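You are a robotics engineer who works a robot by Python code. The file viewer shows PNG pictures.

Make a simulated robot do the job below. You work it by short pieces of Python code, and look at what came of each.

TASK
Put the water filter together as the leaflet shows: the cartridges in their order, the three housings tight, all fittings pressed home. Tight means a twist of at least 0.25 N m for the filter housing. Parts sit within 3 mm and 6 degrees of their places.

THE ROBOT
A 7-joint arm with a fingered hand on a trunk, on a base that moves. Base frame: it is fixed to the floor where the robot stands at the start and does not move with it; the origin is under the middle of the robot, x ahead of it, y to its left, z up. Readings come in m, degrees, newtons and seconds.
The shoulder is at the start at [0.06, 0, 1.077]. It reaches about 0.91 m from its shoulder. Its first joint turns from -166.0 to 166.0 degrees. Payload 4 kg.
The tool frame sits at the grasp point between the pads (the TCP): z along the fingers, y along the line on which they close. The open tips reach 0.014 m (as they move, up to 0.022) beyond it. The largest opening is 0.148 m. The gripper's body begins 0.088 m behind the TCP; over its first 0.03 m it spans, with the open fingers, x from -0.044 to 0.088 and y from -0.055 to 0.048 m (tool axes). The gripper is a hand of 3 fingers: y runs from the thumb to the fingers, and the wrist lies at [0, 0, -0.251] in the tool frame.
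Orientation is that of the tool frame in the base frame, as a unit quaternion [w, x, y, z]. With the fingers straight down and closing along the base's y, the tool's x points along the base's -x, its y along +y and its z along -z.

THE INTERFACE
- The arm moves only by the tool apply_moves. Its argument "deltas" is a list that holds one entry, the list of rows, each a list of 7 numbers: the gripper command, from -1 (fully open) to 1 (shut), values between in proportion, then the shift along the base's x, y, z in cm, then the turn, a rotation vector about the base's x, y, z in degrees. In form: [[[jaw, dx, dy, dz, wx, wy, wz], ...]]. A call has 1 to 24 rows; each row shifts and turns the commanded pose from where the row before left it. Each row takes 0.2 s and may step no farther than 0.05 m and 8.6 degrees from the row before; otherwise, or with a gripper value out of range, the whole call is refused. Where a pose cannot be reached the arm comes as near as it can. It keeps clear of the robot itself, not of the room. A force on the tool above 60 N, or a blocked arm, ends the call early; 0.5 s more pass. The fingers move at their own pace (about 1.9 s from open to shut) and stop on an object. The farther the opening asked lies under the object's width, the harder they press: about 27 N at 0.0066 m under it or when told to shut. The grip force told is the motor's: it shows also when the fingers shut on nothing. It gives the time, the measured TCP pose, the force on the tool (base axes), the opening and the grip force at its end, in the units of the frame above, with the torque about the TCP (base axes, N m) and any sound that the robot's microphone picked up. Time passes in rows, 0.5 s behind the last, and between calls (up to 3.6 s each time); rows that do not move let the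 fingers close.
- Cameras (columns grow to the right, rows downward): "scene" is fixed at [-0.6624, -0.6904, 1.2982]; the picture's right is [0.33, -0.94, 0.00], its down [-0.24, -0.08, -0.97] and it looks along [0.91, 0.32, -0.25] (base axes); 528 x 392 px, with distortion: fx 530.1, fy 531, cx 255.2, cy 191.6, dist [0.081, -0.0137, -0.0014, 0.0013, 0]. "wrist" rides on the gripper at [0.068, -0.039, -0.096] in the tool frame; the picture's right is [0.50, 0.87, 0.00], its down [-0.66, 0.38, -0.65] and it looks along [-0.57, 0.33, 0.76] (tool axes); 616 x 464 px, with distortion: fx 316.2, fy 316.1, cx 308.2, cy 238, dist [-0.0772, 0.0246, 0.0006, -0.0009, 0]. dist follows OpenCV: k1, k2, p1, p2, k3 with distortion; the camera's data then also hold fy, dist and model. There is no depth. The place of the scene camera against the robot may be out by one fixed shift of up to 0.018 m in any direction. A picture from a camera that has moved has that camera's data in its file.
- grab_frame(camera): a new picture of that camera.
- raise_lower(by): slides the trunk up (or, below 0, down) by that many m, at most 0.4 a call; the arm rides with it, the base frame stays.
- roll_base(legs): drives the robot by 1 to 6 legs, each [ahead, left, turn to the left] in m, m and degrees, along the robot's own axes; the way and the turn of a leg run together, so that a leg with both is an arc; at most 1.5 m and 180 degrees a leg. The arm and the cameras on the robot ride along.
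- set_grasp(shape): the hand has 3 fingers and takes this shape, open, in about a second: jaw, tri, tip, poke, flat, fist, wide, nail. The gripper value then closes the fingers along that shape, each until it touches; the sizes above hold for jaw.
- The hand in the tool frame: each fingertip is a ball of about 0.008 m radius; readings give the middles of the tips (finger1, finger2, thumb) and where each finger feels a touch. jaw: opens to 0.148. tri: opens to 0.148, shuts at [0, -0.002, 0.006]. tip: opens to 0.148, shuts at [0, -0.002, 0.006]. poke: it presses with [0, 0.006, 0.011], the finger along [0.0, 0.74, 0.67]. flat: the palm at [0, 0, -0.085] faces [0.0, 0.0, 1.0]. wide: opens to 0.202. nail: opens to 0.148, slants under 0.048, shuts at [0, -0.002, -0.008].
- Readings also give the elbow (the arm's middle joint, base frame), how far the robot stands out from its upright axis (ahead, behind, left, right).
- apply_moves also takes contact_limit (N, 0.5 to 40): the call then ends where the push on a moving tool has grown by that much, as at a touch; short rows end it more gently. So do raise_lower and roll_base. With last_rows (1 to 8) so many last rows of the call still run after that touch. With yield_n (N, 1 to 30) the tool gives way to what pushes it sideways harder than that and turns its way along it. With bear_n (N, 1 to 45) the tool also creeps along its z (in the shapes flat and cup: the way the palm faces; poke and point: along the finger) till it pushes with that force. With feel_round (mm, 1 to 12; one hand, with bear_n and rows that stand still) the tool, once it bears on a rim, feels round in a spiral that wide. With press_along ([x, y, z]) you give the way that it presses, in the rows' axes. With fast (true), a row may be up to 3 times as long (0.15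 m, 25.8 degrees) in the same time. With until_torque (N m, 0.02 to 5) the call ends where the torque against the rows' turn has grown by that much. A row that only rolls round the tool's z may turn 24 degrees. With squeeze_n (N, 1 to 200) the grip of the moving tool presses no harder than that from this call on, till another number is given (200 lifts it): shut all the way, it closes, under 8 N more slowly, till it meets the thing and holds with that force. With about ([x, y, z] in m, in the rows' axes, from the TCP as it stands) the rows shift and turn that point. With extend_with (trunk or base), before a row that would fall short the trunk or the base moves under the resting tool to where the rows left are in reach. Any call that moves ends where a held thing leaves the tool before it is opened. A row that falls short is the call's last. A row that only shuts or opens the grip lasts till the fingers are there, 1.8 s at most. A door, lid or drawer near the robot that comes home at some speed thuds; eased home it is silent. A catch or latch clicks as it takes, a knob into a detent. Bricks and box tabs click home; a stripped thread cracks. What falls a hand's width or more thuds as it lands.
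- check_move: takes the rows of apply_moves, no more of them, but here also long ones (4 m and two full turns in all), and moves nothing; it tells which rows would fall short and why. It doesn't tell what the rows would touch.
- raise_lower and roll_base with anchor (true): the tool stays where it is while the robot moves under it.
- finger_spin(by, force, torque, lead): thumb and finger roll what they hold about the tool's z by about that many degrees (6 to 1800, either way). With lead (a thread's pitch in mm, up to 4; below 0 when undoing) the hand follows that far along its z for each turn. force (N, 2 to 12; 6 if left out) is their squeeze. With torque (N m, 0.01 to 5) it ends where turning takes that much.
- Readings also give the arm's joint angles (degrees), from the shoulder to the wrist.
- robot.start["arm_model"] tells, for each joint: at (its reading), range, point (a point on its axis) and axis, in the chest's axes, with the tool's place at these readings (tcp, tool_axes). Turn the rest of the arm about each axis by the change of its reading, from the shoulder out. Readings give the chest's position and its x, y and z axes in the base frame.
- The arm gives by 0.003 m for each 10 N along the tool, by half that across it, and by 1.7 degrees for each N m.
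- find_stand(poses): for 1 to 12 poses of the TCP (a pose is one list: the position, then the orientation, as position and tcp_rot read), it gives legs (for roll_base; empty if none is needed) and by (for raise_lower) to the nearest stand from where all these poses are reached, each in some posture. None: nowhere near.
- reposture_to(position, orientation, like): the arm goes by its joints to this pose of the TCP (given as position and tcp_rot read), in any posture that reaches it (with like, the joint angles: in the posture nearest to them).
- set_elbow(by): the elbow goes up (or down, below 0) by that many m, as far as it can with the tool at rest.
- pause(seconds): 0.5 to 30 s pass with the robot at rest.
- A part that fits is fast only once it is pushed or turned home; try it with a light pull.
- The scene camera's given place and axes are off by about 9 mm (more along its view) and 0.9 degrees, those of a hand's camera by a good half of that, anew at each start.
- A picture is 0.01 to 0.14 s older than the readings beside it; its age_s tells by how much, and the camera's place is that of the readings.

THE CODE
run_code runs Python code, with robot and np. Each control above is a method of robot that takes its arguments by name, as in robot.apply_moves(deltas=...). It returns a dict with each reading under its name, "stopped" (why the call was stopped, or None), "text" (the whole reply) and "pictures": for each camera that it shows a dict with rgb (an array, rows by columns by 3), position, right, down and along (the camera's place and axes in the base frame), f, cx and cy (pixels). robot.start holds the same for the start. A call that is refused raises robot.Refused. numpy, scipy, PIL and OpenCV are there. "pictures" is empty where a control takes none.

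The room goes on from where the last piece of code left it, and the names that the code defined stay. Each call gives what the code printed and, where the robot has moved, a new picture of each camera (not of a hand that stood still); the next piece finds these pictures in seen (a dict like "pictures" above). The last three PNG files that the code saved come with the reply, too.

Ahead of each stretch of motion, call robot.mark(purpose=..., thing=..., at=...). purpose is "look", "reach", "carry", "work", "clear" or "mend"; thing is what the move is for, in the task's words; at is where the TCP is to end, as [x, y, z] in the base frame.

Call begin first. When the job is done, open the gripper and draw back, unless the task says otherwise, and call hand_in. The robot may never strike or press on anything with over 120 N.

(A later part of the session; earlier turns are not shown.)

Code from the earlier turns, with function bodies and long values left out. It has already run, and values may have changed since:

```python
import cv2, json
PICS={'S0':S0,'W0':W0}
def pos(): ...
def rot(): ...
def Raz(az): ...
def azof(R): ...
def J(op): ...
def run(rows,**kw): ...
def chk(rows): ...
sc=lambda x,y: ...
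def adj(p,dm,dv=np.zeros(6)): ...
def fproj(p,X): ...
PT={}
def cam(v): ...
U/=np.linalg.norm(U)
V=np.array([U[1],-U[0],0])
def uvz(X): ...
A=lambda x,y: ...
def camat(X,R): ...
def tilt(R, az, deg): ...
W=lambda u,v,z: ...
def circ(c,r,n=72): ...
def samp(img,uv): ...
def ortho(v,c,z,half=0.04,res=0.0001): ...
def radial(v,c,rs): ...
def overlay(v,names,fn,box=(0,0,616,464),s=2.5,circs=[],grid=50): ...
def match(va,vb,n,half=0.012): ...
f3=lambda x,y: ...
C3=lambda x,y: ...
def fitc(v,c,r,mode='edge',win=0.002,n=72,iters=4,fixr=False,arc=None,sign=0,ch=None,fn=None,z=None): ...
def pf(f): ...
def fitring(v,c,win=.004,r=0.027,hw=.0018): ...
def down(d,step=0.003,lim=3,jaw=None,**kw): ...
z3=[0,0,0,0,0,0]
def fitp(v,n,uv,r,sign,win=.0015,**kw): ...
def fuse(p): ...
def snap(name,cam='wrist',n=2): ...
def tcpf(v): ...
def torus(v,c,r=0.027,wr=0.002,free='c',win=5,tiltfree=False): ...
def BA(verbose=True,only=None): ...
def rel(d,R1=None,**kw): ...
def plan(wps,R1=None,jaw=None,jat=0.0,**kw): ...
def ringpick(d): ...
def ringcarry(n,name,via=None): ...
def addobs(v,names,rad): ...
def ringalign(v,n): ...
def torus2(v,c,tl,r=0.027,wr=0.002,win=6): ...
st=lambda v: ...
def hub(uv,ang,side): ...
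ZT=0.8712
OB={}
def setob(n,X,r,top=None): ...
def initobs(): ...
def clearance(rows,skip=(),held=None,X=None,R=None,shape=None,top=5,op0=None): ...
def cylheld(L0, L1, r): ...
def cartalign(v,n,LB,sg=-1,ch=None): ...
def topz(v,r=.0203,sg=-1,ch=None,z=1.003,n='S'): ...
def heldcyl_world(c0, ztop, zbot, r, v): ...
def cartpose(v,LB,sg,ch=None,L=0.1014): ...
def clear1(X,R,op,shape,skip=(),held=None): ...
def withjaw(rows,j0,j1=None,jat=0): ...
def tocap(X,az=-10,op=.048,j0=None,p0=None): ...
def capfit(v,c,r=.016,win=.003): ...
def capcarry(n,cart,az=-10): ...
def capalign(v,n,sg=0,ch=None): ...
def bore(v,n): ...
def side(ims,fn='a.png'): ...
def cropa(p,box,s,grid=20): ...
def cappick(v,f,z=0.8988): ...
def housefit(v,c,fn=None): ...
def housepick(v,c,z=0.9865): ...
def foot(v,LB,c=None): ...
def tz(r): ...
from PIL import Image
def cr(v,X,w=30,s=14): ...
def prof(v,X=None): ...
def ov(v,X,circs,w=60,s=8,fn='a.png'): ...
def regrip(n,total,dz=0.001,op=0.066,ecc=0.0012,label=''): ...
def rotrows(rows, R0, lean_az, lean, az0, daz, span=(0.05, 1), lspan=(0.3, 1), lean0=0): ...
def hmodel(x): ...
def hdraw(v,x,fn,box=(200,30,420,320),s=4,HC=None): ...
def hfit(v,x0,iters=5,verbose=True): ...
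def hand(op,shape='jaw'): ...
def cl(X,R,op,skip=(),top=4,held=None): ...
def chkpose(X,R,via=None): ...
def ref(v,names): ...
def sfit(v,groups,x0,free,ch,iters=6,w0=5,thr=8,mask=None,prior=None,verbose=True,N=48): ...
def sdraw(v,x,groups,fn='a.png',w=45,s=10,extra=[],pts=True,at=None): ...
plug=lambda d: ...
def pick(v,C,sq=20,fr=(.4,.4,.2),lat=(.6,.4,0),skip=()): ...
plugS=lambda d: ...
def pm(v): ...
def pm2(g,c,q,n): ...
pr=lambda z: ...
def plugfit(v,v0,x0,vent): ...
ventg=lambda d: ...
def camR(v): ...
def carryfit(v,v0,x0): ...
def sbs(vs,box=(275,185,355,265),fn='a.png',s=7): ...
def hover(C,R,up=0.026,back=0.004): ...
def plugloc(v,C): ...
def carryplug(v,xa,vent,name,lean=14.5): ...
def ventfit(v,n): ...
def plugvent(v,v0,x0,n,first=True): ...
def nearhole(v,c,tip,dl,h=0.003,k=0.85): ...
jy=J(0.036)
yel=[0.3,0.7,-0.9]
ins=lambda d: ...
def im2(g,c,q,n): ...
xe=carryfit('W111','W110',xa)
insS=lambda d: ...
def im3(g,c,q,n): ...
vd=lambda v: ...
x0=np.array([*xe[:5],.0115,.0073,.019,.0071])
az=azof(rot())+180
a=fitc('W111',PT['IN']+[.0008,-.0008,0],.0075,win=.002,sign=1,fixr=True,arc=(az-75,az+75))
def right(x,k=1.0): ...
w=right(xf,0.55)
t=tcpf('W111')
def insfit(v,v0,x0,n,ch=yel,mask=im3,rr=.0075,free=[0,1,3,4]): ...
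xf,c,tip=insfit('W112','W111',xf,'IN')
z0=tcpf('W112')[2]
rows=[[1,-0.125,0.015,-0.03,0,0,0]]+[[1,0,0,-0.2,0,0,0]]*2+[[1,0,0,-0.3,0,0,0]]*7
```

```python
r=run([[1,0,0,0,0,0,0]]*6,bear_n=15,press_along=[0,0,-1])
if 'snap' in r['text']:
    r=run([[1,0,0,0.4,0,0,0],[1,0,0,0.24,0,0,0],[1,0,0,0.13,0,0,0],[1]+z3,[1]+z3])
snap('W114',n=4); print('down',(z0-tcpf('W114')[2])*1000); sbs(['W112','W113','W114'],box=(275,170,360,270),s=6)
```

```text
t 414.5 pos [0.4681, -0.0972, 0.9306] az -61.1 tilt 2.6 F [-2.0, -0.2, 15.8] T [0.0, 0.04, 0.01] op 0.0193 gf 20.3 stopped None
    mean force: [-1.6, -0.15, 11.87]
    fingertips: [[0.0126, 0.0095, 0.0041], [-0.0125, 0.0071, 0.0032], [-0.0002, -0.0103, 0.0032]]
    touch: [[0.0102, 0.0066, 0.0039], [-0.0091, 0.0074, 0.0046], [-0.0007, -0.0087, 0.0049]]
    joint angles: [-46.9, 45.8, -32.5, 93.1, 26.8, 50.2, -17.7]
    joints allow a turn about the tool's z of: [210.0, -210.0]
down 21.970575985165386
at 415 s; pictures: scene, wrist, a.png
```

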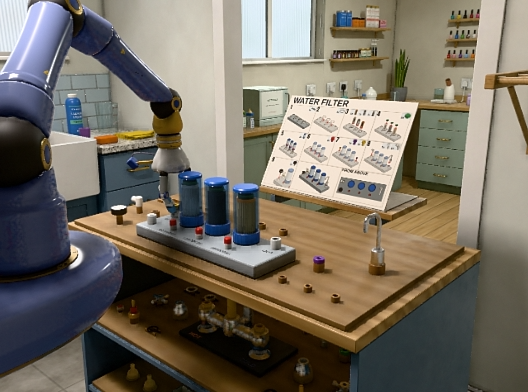

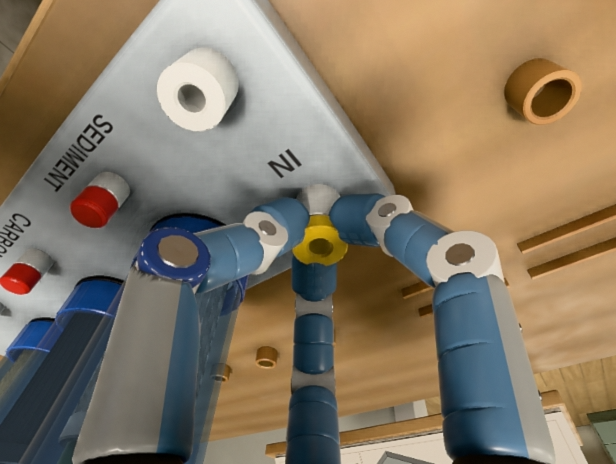

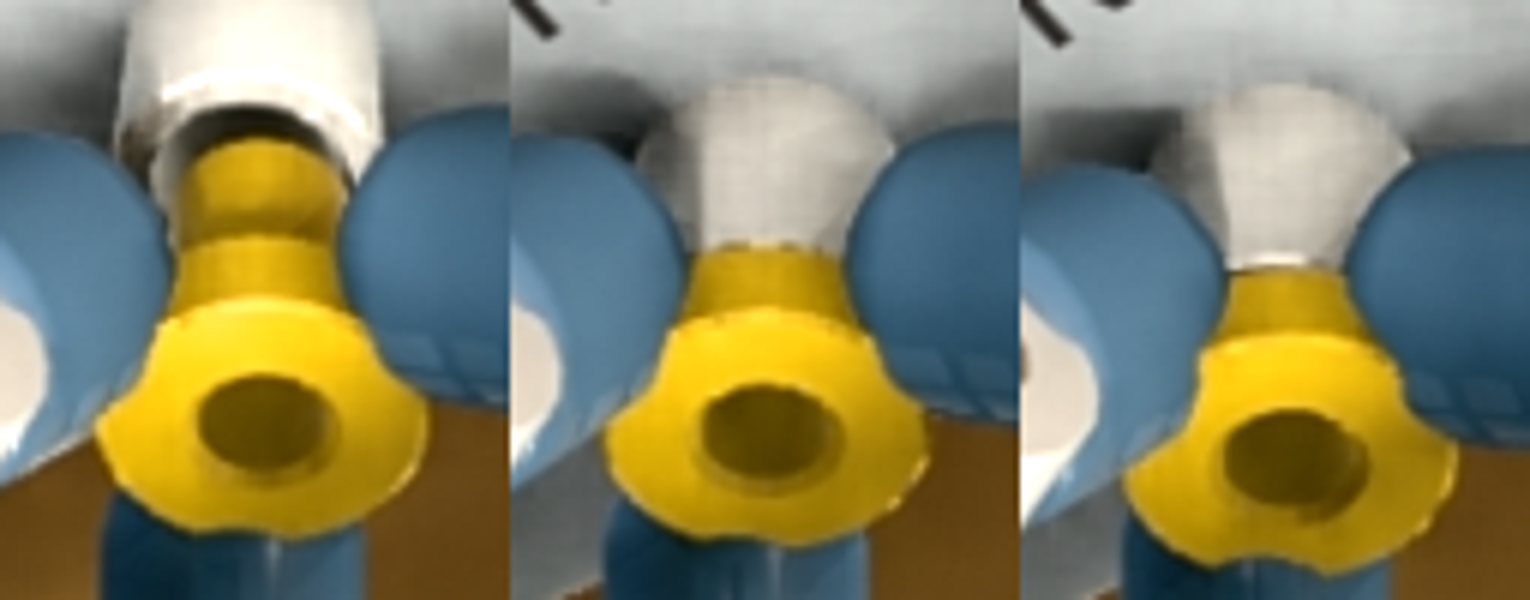

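```python
jr=J(0.029); jc=J(0.003)
X0=pos(); ctr=np.array([0.4706,-0.0973])
Gp=np.array([*ctr,0.9300+0.008+0.003])-rot()@[0,0,.0055]; d=(Gp-X0)*100; print(d)
robot.mark(purpose='work',thing='yellow insert',at=(Gp-[0,0,0.003]).tolist())
rows=[[1,0,0,0.45,0,0,0],[jr]+z3,[jr,0,0,d[2]*.55,0,0,0],[jr,d[0]-.03,d[1],d[2]*.45+.05,0,0,0],[jc]+z3]
r=run(rows)
snap('W115',n=4)
xg=sfit('W115',ins,[ctr[0],ctr[1],0.9228,0,0,.0115,.0073],[0,1],yel,thr=5,mask=lambda g,c,q,n:c==0 and n[1]<-.5); print(tcpf('W115')+rot()@[0,0,.0055]); sdraw('W115',xg,ins,w=55,s=9)
```

```text
[0.258  0.0132 1.5895]
t 417.8 pos [0.4712, -0.0967, 0.9453] az -61.1 tilt 2.5 F [1.0, 0.5, 4.1] T [0.03, -0.05, -0.01] op 0.0084 gf 6.7 stopped None
    fingertips: [[0.0111, 0.0053, 0.0066], [-0.0107, 0.0049, 0.0057], [-0.0009, -0.0107, 0.0064]]
    touch: [[0.0085, 0.0055, 0.0143], [-0.009, 0.0049, 0.0154], [0.0014, -0.0118, 0.0143]]
    joint angles: [-47.1, 44.5, -33.0, 92.1, 25.8, 52.3, -16.9]
    joints allow a turn about the tool's z of: [210.0, -210.0]
W115 c [ 0.4715 -0.0984  0.9228] lean [0. 0.] dims mm [11.5  7.3] n 12 med 0.05 sd [0.11 0.07]
[ 0.4719 -0.0967  0.94  ]
at 418 s; pictures: scene, wrist, a.png
```

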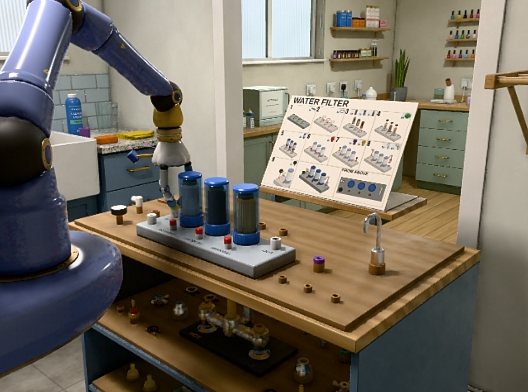

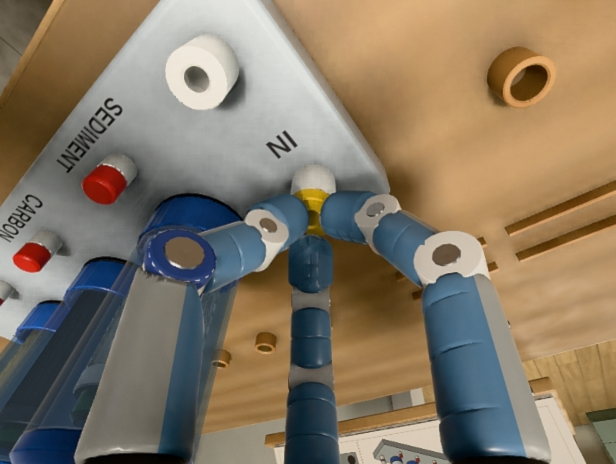

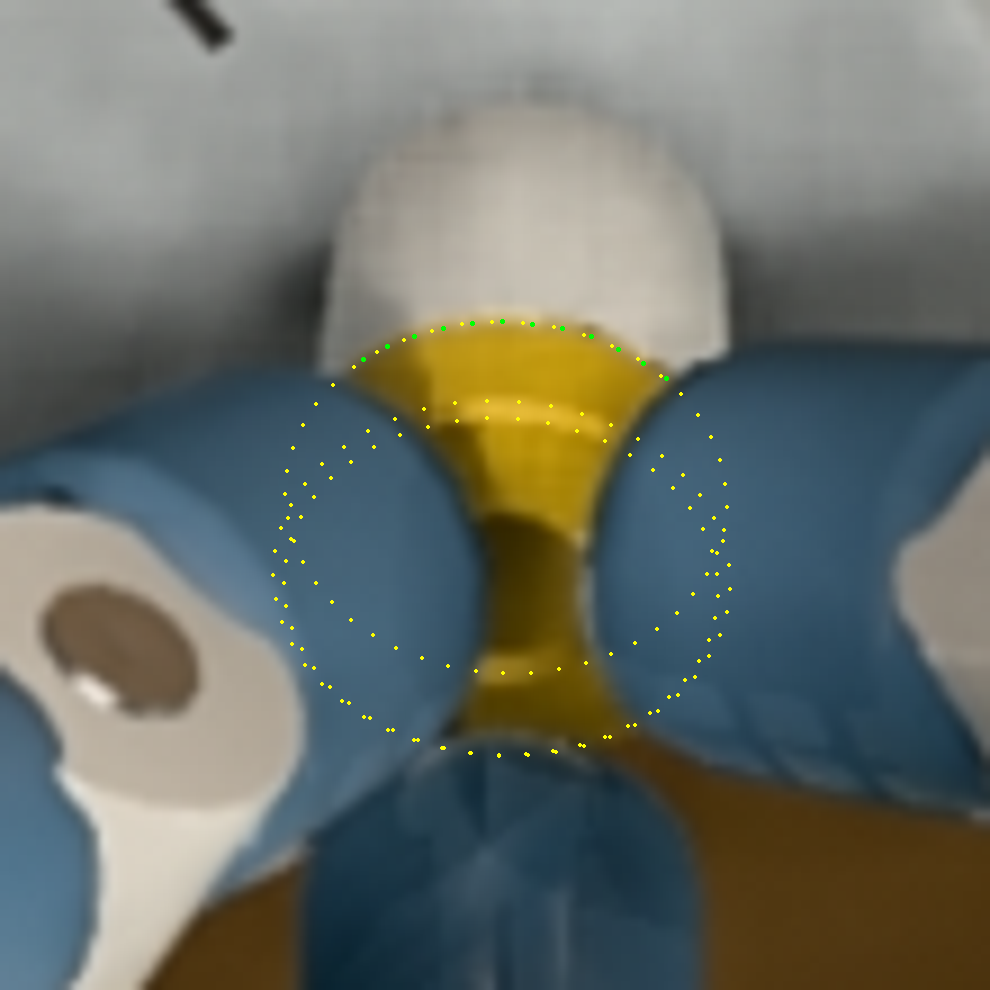

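```python
r=run([[jc,0,0,0,0,0,0]]*6,bear_n=20,press_along=[0,0,-1])
snap('W116',n=4); sbs(['W115','W116'],box=(275,160,360,260),s=7)
```

```text
t 419.5 pos [0.4719, -0.0971, 0.9459] az -61.0 tilt 2.4 F [0.4, 0.9, 19.7] T [0.02, -0.04, 0.01] op 0.0094 gf 20.5 stopped None
    mean force: [1.59, 0.65, 17.28]
    fingertips: [[0.0109, 0.0052, 0.0053], [-0.0107, 0.0033, 0.0063], [-0.0002, -0.0119, 0.004]]
    touch: [[0.0093, 0.0031, 0.0132], [-0.0095, 0.004, 0.0147], [0.0008, -0.0126, 0.0151]]
    joint angles: [-47.0, 44.5, -32.9, 92.1, 25.8, 51.9, -17.0]
    joints allow a turn about the tool's z of: [210.0, -210.0]
at 419 s; pictures: scene, wrist, a.png
```

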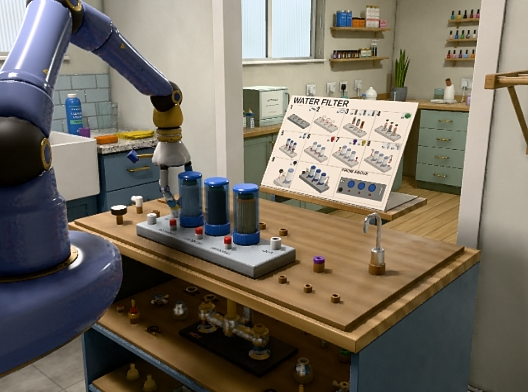

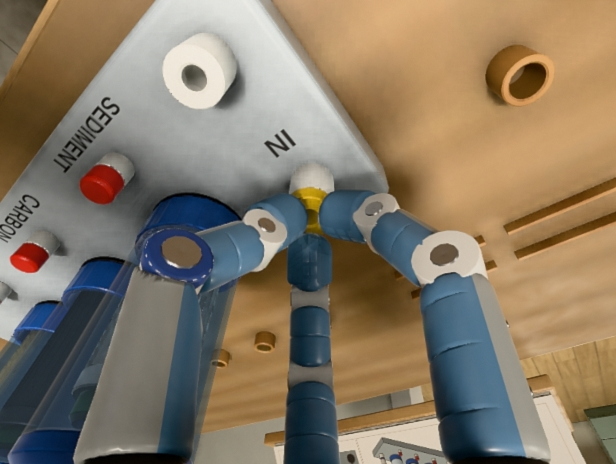

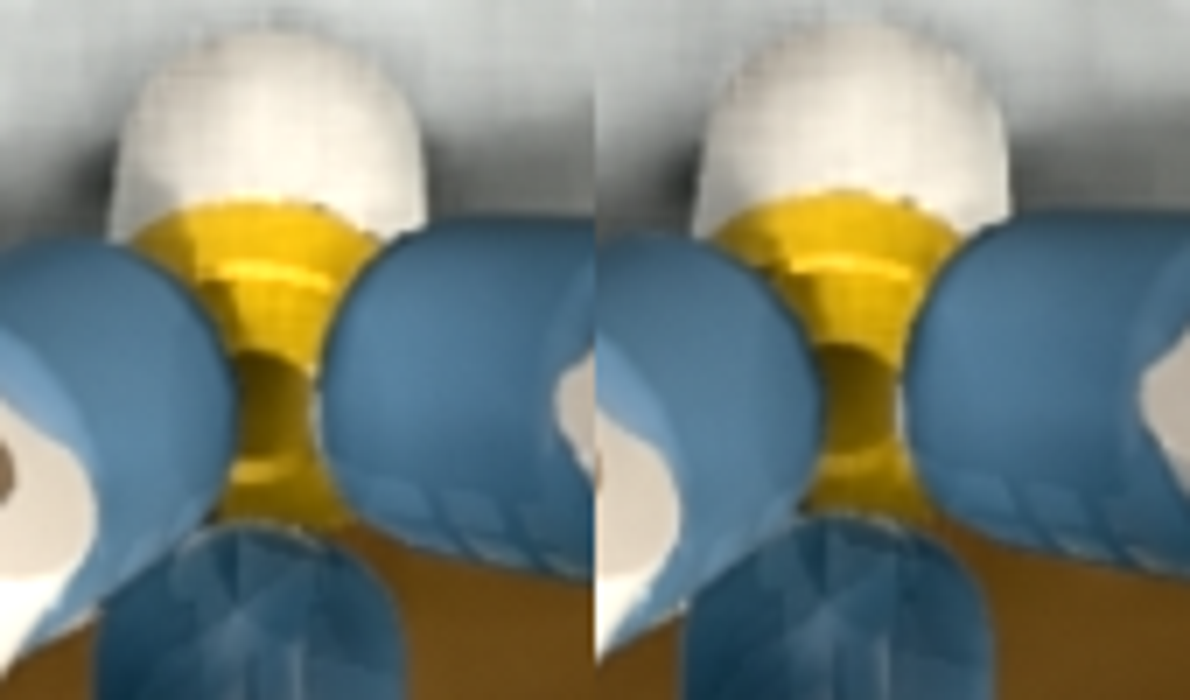

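```python
r=run([[jc,0,0,0,0,0,0]]*6,bear_n=35,press_along=[0,0,-1])
snap('W117',n=4); sbs(['W115','W116','W117'],box=(275,160,360,260),s=6)
```

```text
t 421.0 pos [0.472, -0.0971, 0.9455] az -61.1 tilt 2.2 F [0.4, 1.1, 36.1] T [0.03, -0.01, 0.06] op 0.0099 gf 20.1 stopped None
    mean force: [0.73, 1.04, 32.15]
    fingertips: [[0.0109, 0.0052, 0.0053], [-0.0107, 0.0033, 0.0063], [-0.0002, -0.0119, 0.004]]
    touch: [[0.0104, 0.0044, 0.013], [-0.0097, 0.0041, 0.014], [0.0013, -0.0127, 0.0141]]
    joint angles: [-46.8, 44.7, -32.7, 92.0, 25.9, 51.7, -17.0]
    joints allow a turn about the tool's z of: [210.0, -210.0]
at 421 s; pictures: scene, wrist, a.png
```

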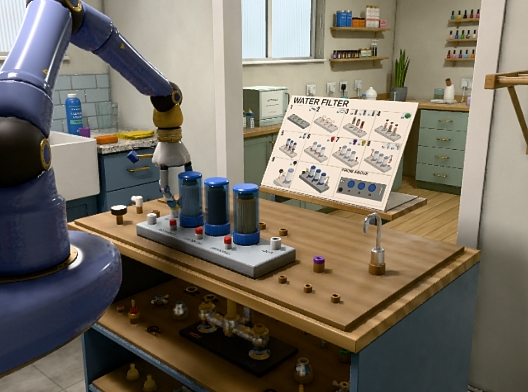

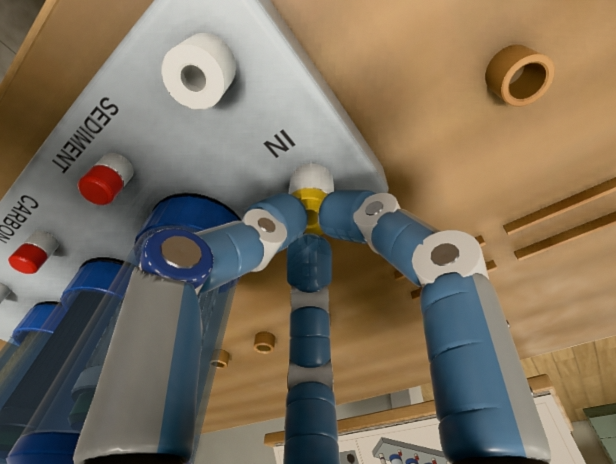

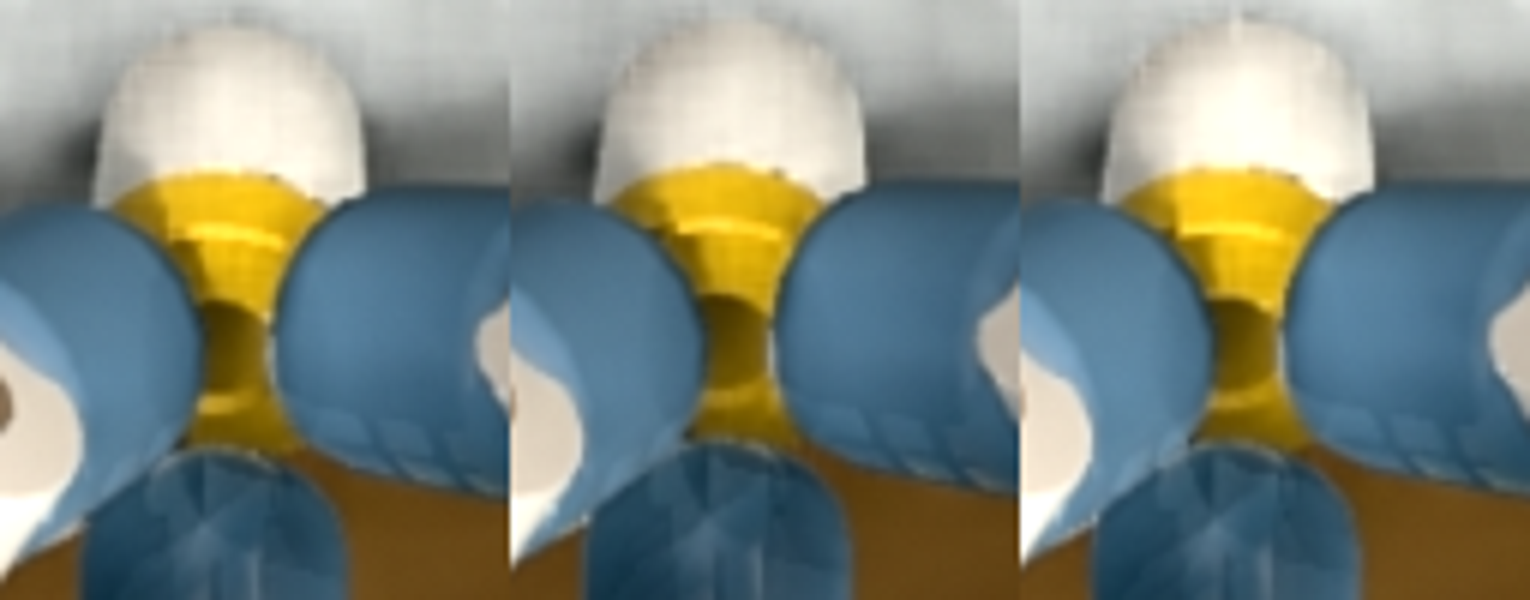

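```python
def LP(u,s): # point on the leaflet: s along its slope from the lower edge
    z=0.89+s*0.876; return W(u,0.862+(z-.89)*.55,z)
def rect(v,u0,u1,s0,s1,res=0.0004):
    p=cam(v); us=np.arange(u0,u1,-res); ss=np.arange(s1,s0,-res); UU,SS=np.meshgrid(us,ss); Z=0.89+SS*.876; VV=0.862+(Z-.89)*.55
    X=UU[...,None]*U+VV[...,None]*V; X[...,2]=Z; fr=((X-p['position'])@p['along'])/np.linalg.norm(X-p['position'],axis=-1)>0.55
    uv=fproj(p,X.reshape(-1,3)).reshape(*UU.shape,2).astype(np.float32); uv[~fr]=-10
    return cv2.remap(np.clip(p.get('f32',p['rgb']),0,255).astype(np.uint8),uv[...,0],uv[...,1],cv2.INTER_CUBIC)
vs=[]
for v in PICS:
    if not v.startswith('W'): continue
    p=cam(v); sc=0
    for u in np.linspace(-.3,.2,6):
        for s in np.linspace(0.02,.3,5):
            X=LP(u,s); dd=X-p['position']
            if dd@p['along']/np.linalg.norm(dd)>.6:
                uv=fproj(p,X)
                if 0<uv[0]<616 and 0<uv[1]<464: sc+=1/(dd@dd)
    vs.append((round(sc),v))
vs.sort(reverse=True); print(vs[:14])
ims=[rect(v,0.3,-0.4,-0.02,0.36,0.001) for _,v in vs[:8]]
Image.fromarray(np.concatenate([np.concatenate(ims[i:i+2],1) for i in range(0,8,2)],0)).save('a.png')
```

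```text
[(177, 'W36'), (169, 'W75'), (156, 'W3'), (154, 'W76'), (145, 'W37'), (113, 'W70'), (113, 'W27'), (109, 'W71'), (102, 'W28'), (55, 'W4'), (53, 'W38'), (43, 'W39'), (42, 'W55'), (38, 'W40')]
at 421 s; pictures: a.png
```

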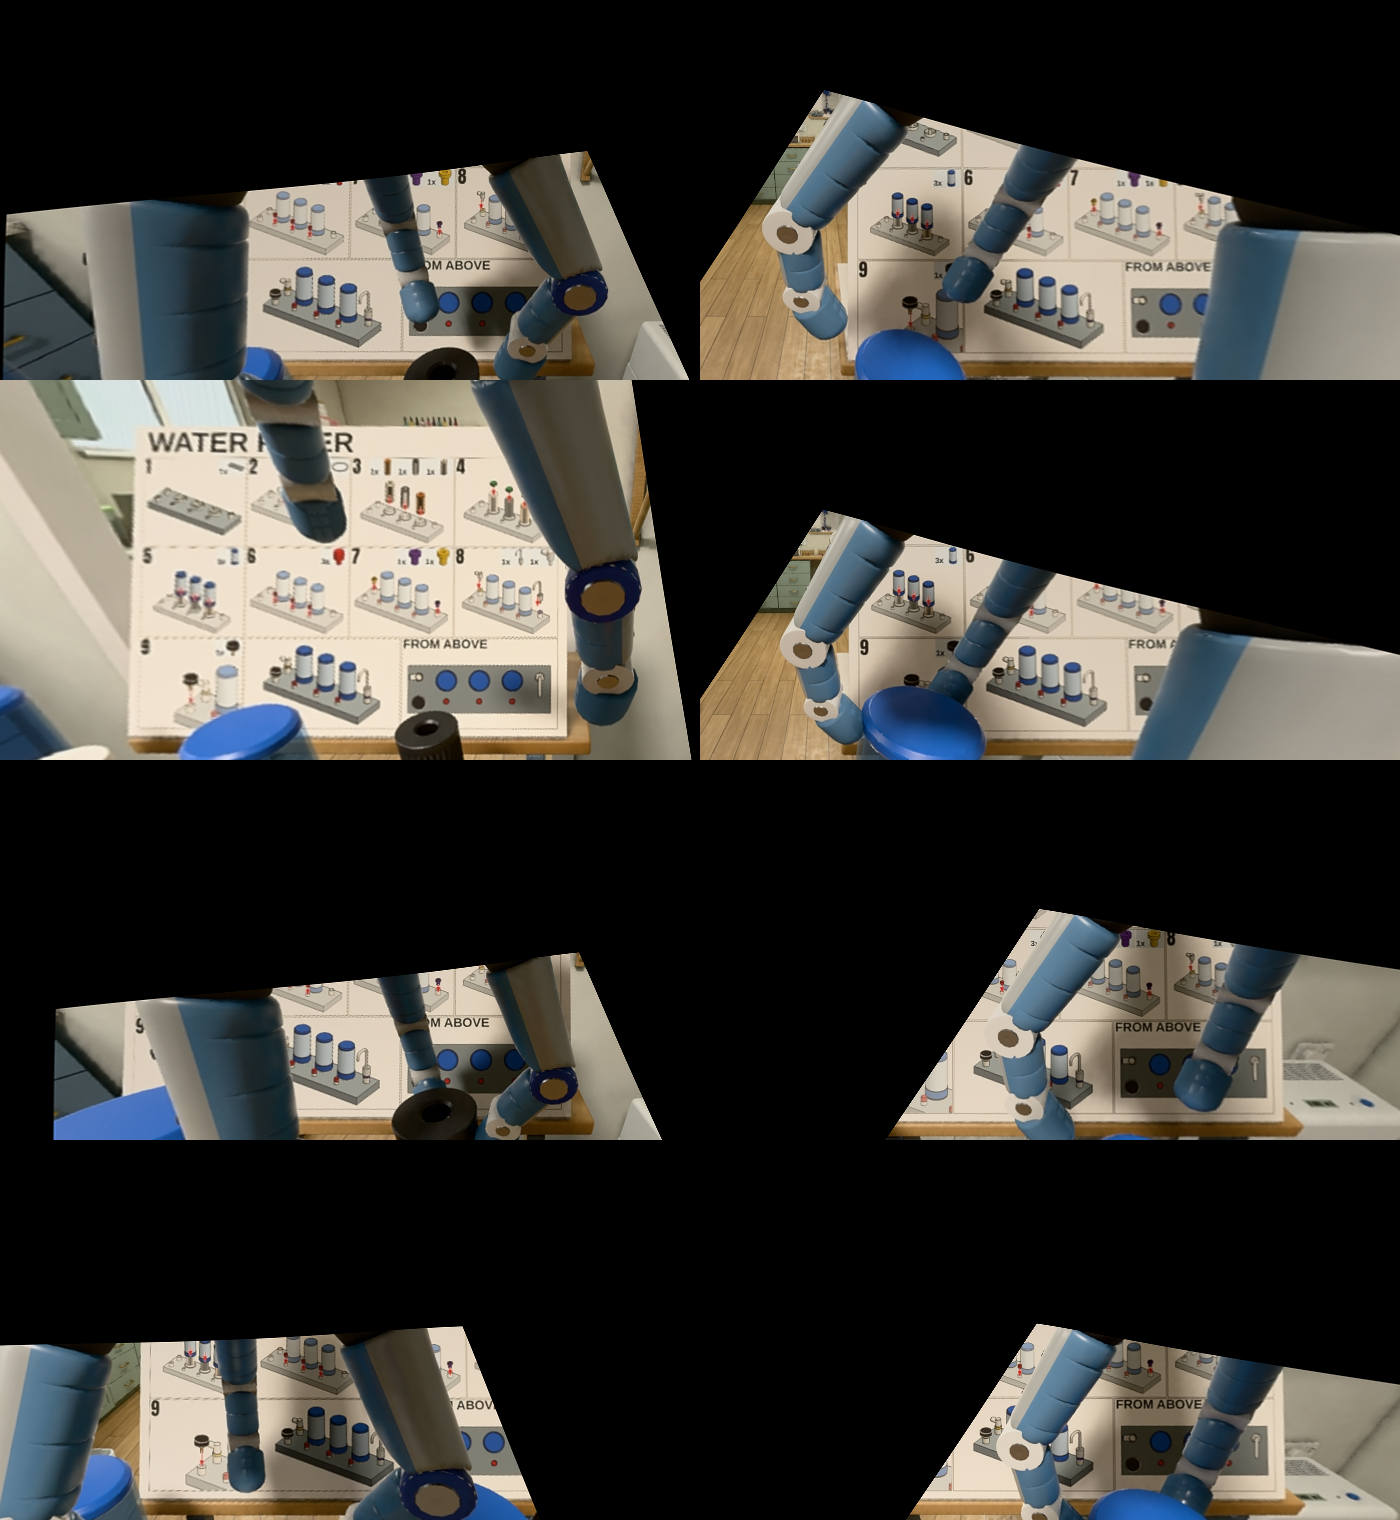

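```python
a=rect('W75',-0.06,-0.24,0.095,0.2,0.0002); b=rect('W3',-0.06+.015,-0.27,0.095,0.2,0.00025)
Image.fromarray(a).save('a.png')
Image.fromarray(np.concatenate([rect('W27',0.16,0.04,0.0,0.1,0.0002),rect('W36',0.06,-0.1,0.0,0.1,0.0002)],1)).save('b.png')
Image.fromarray(np.concatenate([rect('W70',-0.1,-0.28,0.0,0.2,0.00025),rect('W3',-0.1,-0.28,0.0,0.2,0.00025)],1)).save('c.png')
```

```text
at 421 s; pictures: a.png, b.png, c.png
```

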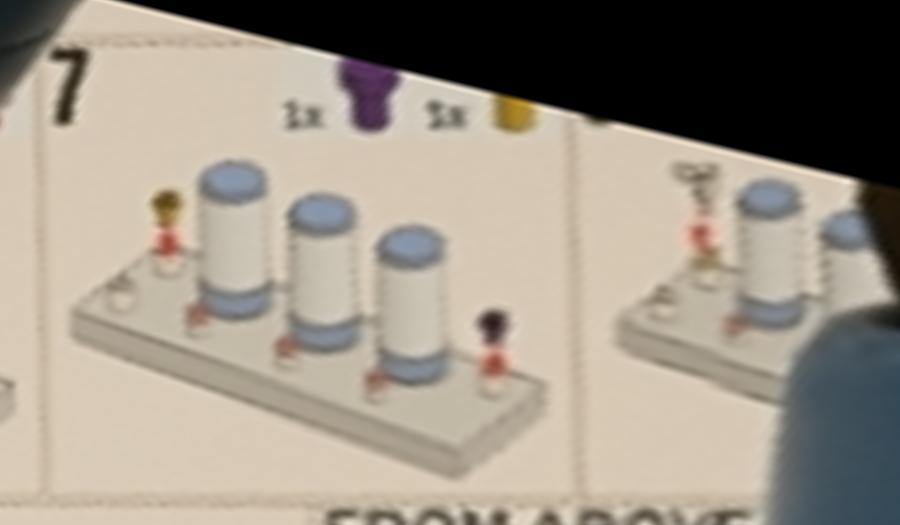

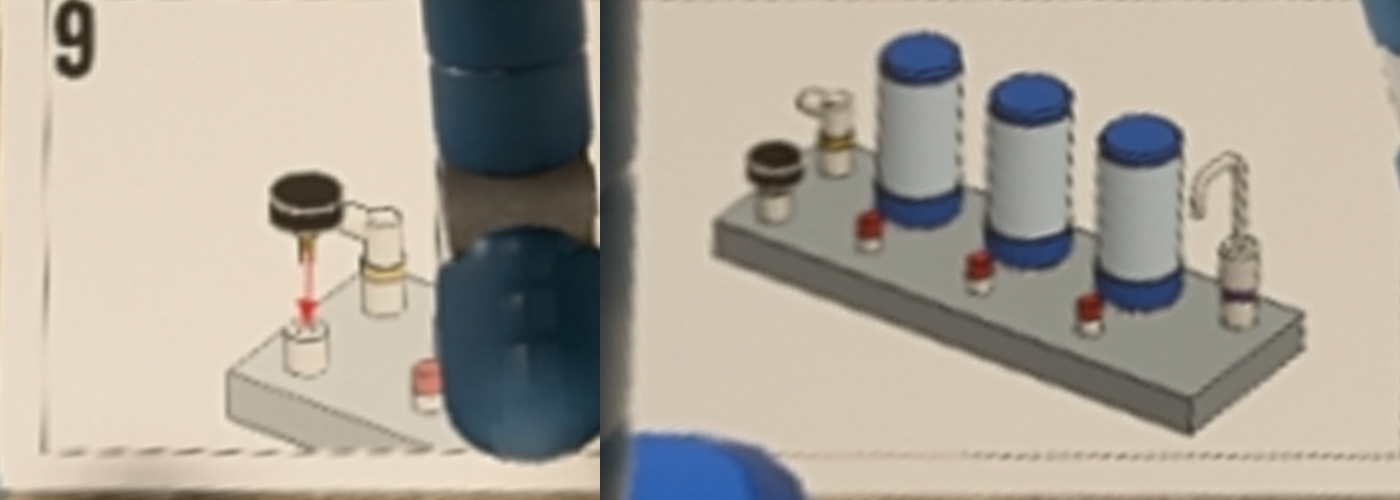

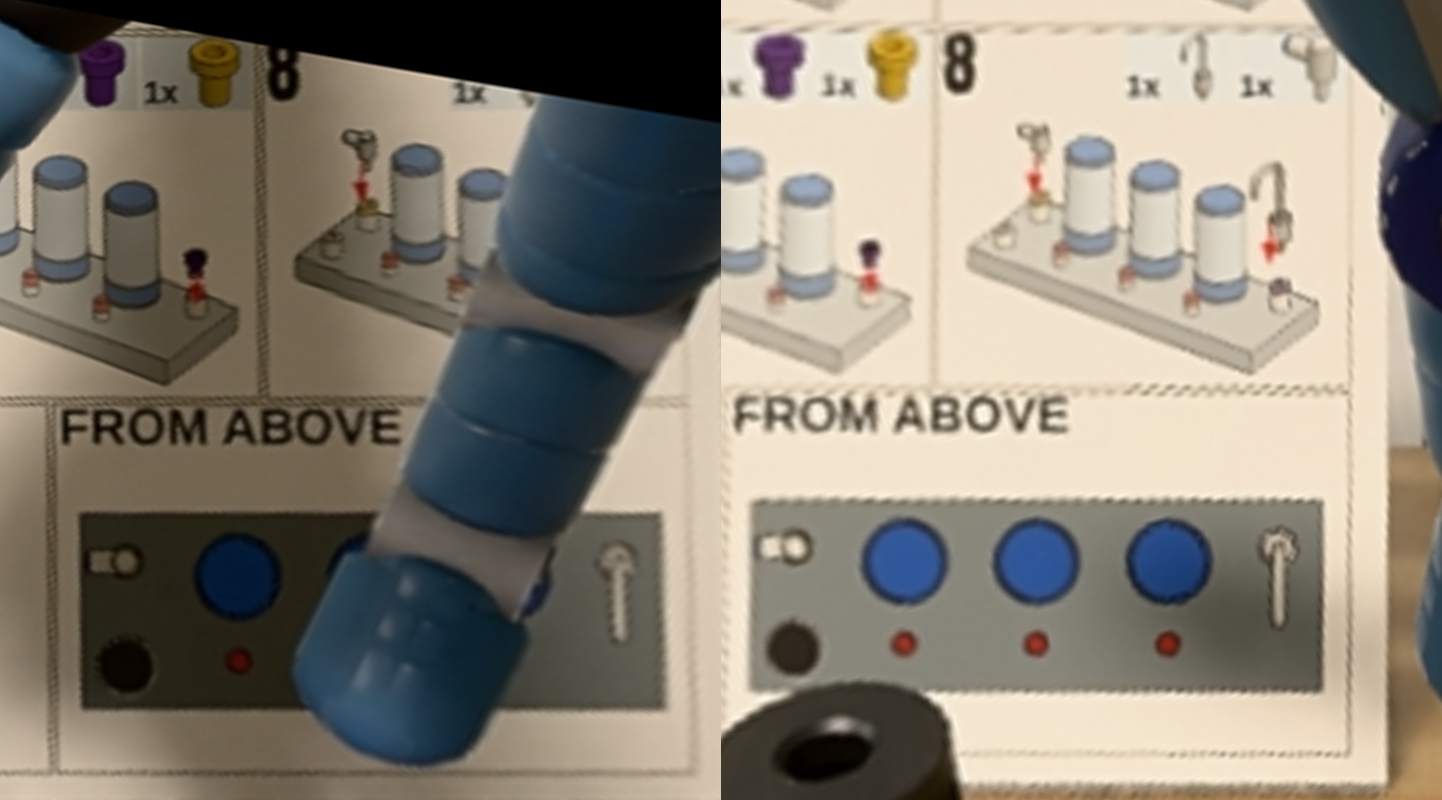

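```python
setob('IN',PT['IN'],0.0115,0.930); OB.pop('spout',None); OB.pop('faucet',None)
FA=np.array([0.343,-0.603]); setob('faucet',FA,0.012,0.922)
for k,t_ in enumerate(np.linspace(0,1,6)): setob('spout%d'%k,FA-V[:2]*0.048*t_,0.006,1.002)
AO=np.degrees(np.arctan2(*(PT['spM']-PT['OUT'])[1::-1])); print(AO)
RO=tilt(Raz(AO-60),AO,4.5)
X=np.array([*PT['OUT'][:2],0.926])-RO@[0,0,.0055]; print(cl(X,RO,.02,('OUT',)),'|',cl(X,RO,.03,('OUT',)))
C=[0.3166+.001,-0.4934-.001,0.896]; print(cl(np.array(C)-RO@[0,0,.0055],RO,.036,('purple',)))
X0=pos()-[0,0,0.0108]; q0=uvz(X0); Hv=hover(C,RO,back=0); q=uvz(Hv); jl=J(0.014)
ease=[[jl,0,0,0.7,0,0,0],[jl,0,0,1.0,0,0,0]]; X1=X0+[0,0,0.017]
rows=plan([W(q0[0]+0.008,q0[1]+0.015,0.985),W(0.06,0.56,1.0),W(-0.2,0.56,1.0),W(-0.295,0.505,0.975),W(q[0]+0.003,q[1]+.002,q[2]+0.016),Hv],p0=X1,R1=RO,v=0.042,rad=0.05,rotspan=(0.1,0.9))
rows=withjaw(rows,jl,jy,0.5); print(len(rows),chk(ease+rows)); clearance(rows,X=X1,op0=.014,top=7)
```

```text
73.73561645266571
orange 7 (palm), plate 13 (thtip), colM 37 (f1tip), table 44 (thtip) | orange 7 (palm), plate 13 (thtip), colM 35 (f1tip), table 43 (thtip)
table 13 (thtip), spout5 15 (thprox), spout4 19 (thprox), spout3 25 (thprox)
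15 every row is in reach
clearance mm: white 3 (thprox, row 3), IN 10 (thtip, row 1), spout5 15 (thprox, row 15), orange 16 (f1prox, row 11), purple 17 (thtip, row 15), spout4 19 (thprox, row 15), spout3 25 (thprox, row 15)
at 421 s; pictures: scene, wrist
```

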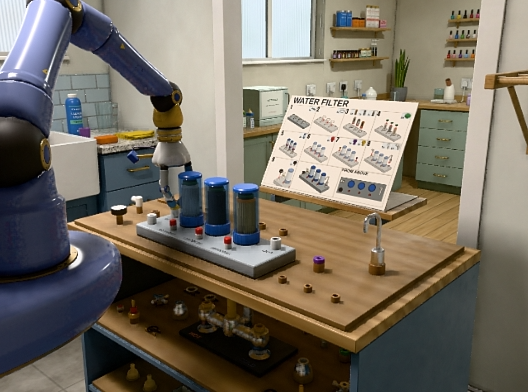

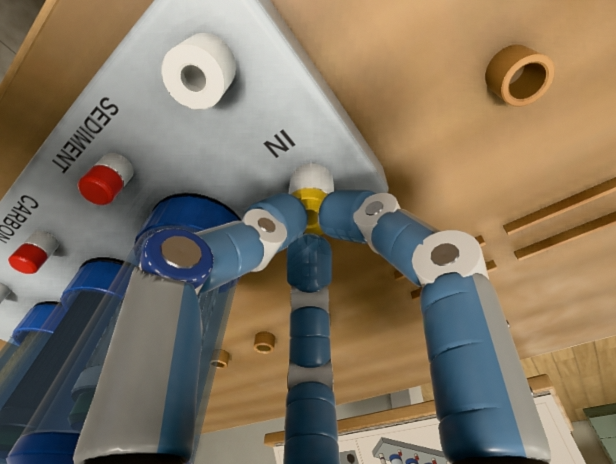

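```python
rows=plan([W(q0[0]+0.014,q0[1]+0.016,1.005),W(0.085,0.565,1.025),W(-0.2,0.57,1.02),W(-0.305,0.51,0.985),W(q[0]+0.002,q[1]+.002,q[2]+0.018),Hv],p0=X1,R1=RO,v=0.042,rad=0.05,rotspan=(0.15,0.9))
rows=withjaw(rows,jl,jy,0.55); print(len(rows),chk(ease+rows)); m=clearance(rows,X=X1,op0=.014,top=7)
if m>0.008:
    robot.mark(purpose='clear',thing='yellow insert',at=X1.tolist()); r=run(ease)
    robot.mark(purpose='reach',thing='purple insert',at=Hv.tolist()); r=run(rows)
    snap('W118',n=4); print(tcpf('W118'),Hv); cr('W118',[C[0],C[1],0.89],55,9).save('a.png')
```

```text
16 every row is in reach
clearance mm: IN 10 (thtip, row 1), spout5 15 (thprox, row 16), purple 17 (thtip, row 16), spout4 19 (thprox, row 16), white 21 (palm, row 1), spout3 25 (thprox, row 16), spout2 32 (thprox, row 15)
t 422.5 pos [0.4709, -0.0979, 0.9463] az -61.1 tilt 2.6 F [-0.4, -0.4, 1.0] T [0.03, 0.02, 0.01] op 0.0148 gf 0.2 stopped None
    fingertips: [[0.0136, 0.0081, 0.0061], [-0.0132, 0.0078, 0.0051], [0.0006, -0.0154, 0.0059]]
    joint angles: [-46.9, 44.2, -32.7, 92.2, 25.3, 52.4, -16.6]
    joints allow a turn about the tool's z of: [210.0, -210.0]
t 426.2 pos [0.3166, -0.4951, 0.9222] az 13.4 tilt 4.1 F [0.6, 0.1, -0.2] T [0.0, -0.03, 0.01] op 0.0356 gf 0.1 stopped None
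    fingertips: [[0.0224, 0.013, 0.0056], [-0.0219, 0.0128, 0.0062], [0.0, -0.0257, 0.0055]]
    joint angles: [17.7, 47.7, -14.6, 83.5, 17.9, 53.4, -135.9]
    joints allow a turn about the tool's z of: [330.0, -80.0]
[ 0.3163 -0.495   0.9226] [ 0.3175 -0.4948  0.9275]
at 426 s; pictures: scene, wrist, a.png
```

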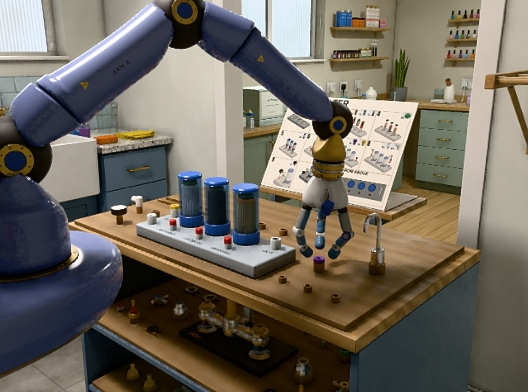

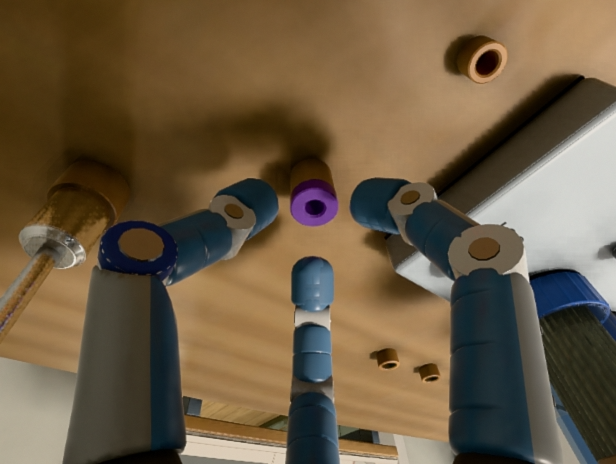

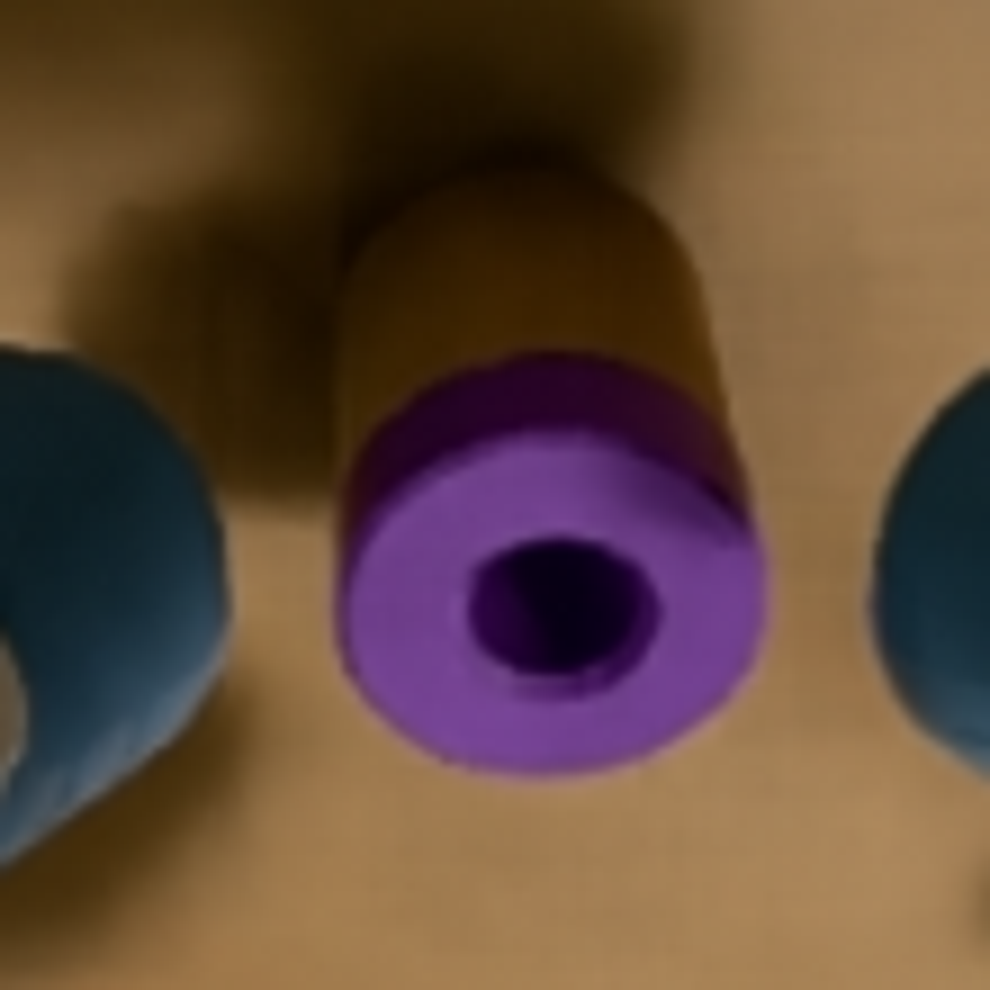

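```python
pur=[0.2,-1.0,0.8]
xy=sfit('W118',ins,[C[0],C[1],0.8918,0,0,.0115,.0073],[0,1],pur,thr=5); sdraw('W118',xy,ins)
G,rows=pick('W118',[xy[0],xy[1],0.8963])
robot.mark(purpose='reach',thing='purple insert',at=G.tolist())
r=run(rows)
snap('W119',n=4); print(tcpf('W119'),G)
xy2=sfit('W119',ins,[xy[0],xy[1],0.8918,0,0,.0115,.0073],[0,1],pur,thr=5)
Gq=np.array([xy2[0],xy2[1],0.8963])-rot()@[0,0,.0055]; e=(Gq-tcpf('W119'))*1000; print('left to go mm',e)
if np.hypot(*e[:2])<1.5 and abs(e[2])<1.0:
    r=run([[1]+z3],squeeze_n=14); snap('W120',n=4); sbs(['W110','W119','W120'],box=(275,170,360,270),s=6)
```

```text
W118 c [ 0.3181 -0.4919  0.8918] lean [0. 0.] dims mm [11.5  7.3] n 55 med 0.13 sd [0.04 0.04]
move cm [ 0.16  0.27 -2.08]
clearance mm: purple 4 (thtip, row 2), table 13 (thtip, row 3), spout5 15 (thprox, row 1), spout4 20 (thprox, row 1), spout3 26 (thprox, row 1)
t 427.3 pos [0.318, -0.4926, 0.9009] az 13.3 tilt 4.1 F [-1.0, 0.7, 0.0] T [-0.01, -0.02, 0.0] op 0.0356 gf 0.0 stopped None
    fingertips: [[0.0224, 0.013, 0.0056], [-0.0219, 0.0128, 0.0062], [0.0, -0.0257, 0.0055]]
    joint angles: [17.7, 49.6, -13.9, 83.9, 18.2, 50.9, -135.8]
    joints allow a turn about the tool's z of: [330.0, -80.0]
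[ 0.3178 -0.4925  0.901 ] [ 0.318  -0.4923  0.9018]
W119 c [ 0.3165 -0.493   0.8918] lean [0. 0.] dims mm [11.5  7.3] n 59 med 0.12 sd [0.04 0.03]
left to go mm [-1.4348 -0.8493  0.8136]
at 427 s; pictures: scene, wrist, a.png
```

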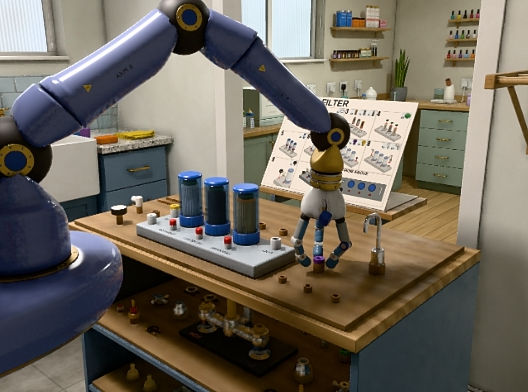

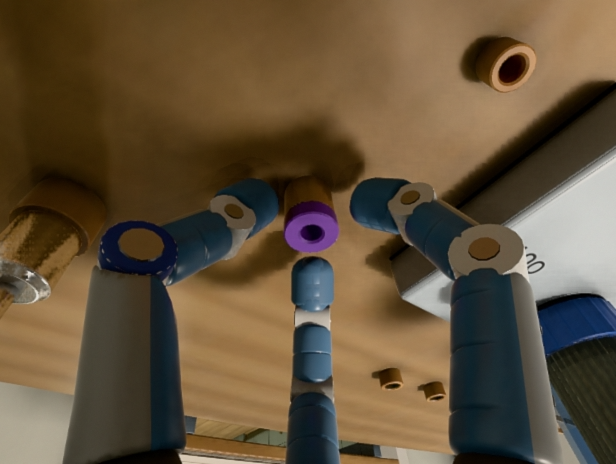

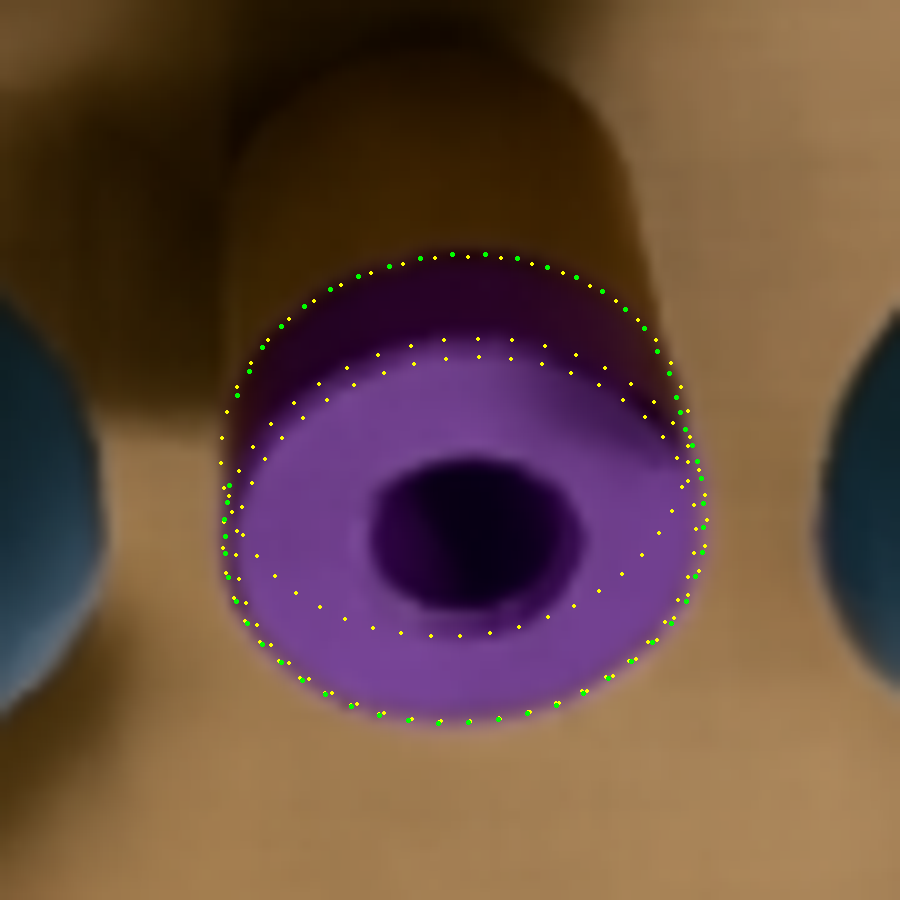

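```python
r=run([[jy,-0.11,-0.15,0.03,0,0,0],[1]+z3],squeeze_n=14); snap('W120',n=4); sbs(['W110','W119','W120'],box=(275,170,360,270),s=6)
hb=sfit('W120',lambda d:[[(0,d[0]),(.019,d[0])]],[xy2[0],xy2[1],ZT,0,0,.011],[0,1],[-.4,-.4,-.2],thr=2,mask=lambda g,c,q,n:c==0)
xa=sfit('W120',ins,[xy2[0],xy2[1],0.8918,0,0,.0115,.0073],[0,1],pur,thr=5,mask=im2); print(tcpf('W120'))
```

```text
t 428.7 pos [0.3164, -0.4939, 0.9019] az 13.3 tilt 4.1 F [-0.5, -0.9, -0.2] T [0.0, -0.04, 0.0] op 0.0169 gf 9.3 stopped None
    fingertips: [[0.0147, 0.0084, 0.0059], [-0.0134, 0.0078, 0.0042], [-0.0006, -0.0157, 0.0056]]
    touch: [[0.012, 0.0051, 0.0059], [-0.0093, 0.0046, 0.0052], [0.0009, -0.0111, 0.0057]]
    joint angles: [17.9, 49.8, -13.8, 83.7, 18.2, 51.0, -135.9]
    joints allow a turn about the tool's z of: [330.0, -80.0]
W120 c [ 0.3152 -0.4936  0.8712] lean [0. 0.] dims mm [11.] n 15 med 0.30 sd [0.1  0.12]
W120 c [ 0.3178 -0.4922  0.8918] lean [0. 0.] dims mm [11.5  7.3] n 28 med 0.12 sd [0.07 0.06]
[ 0.317  -0.4941  0.9015]
at 429 s; pictures: scene, wrist, a.png
```

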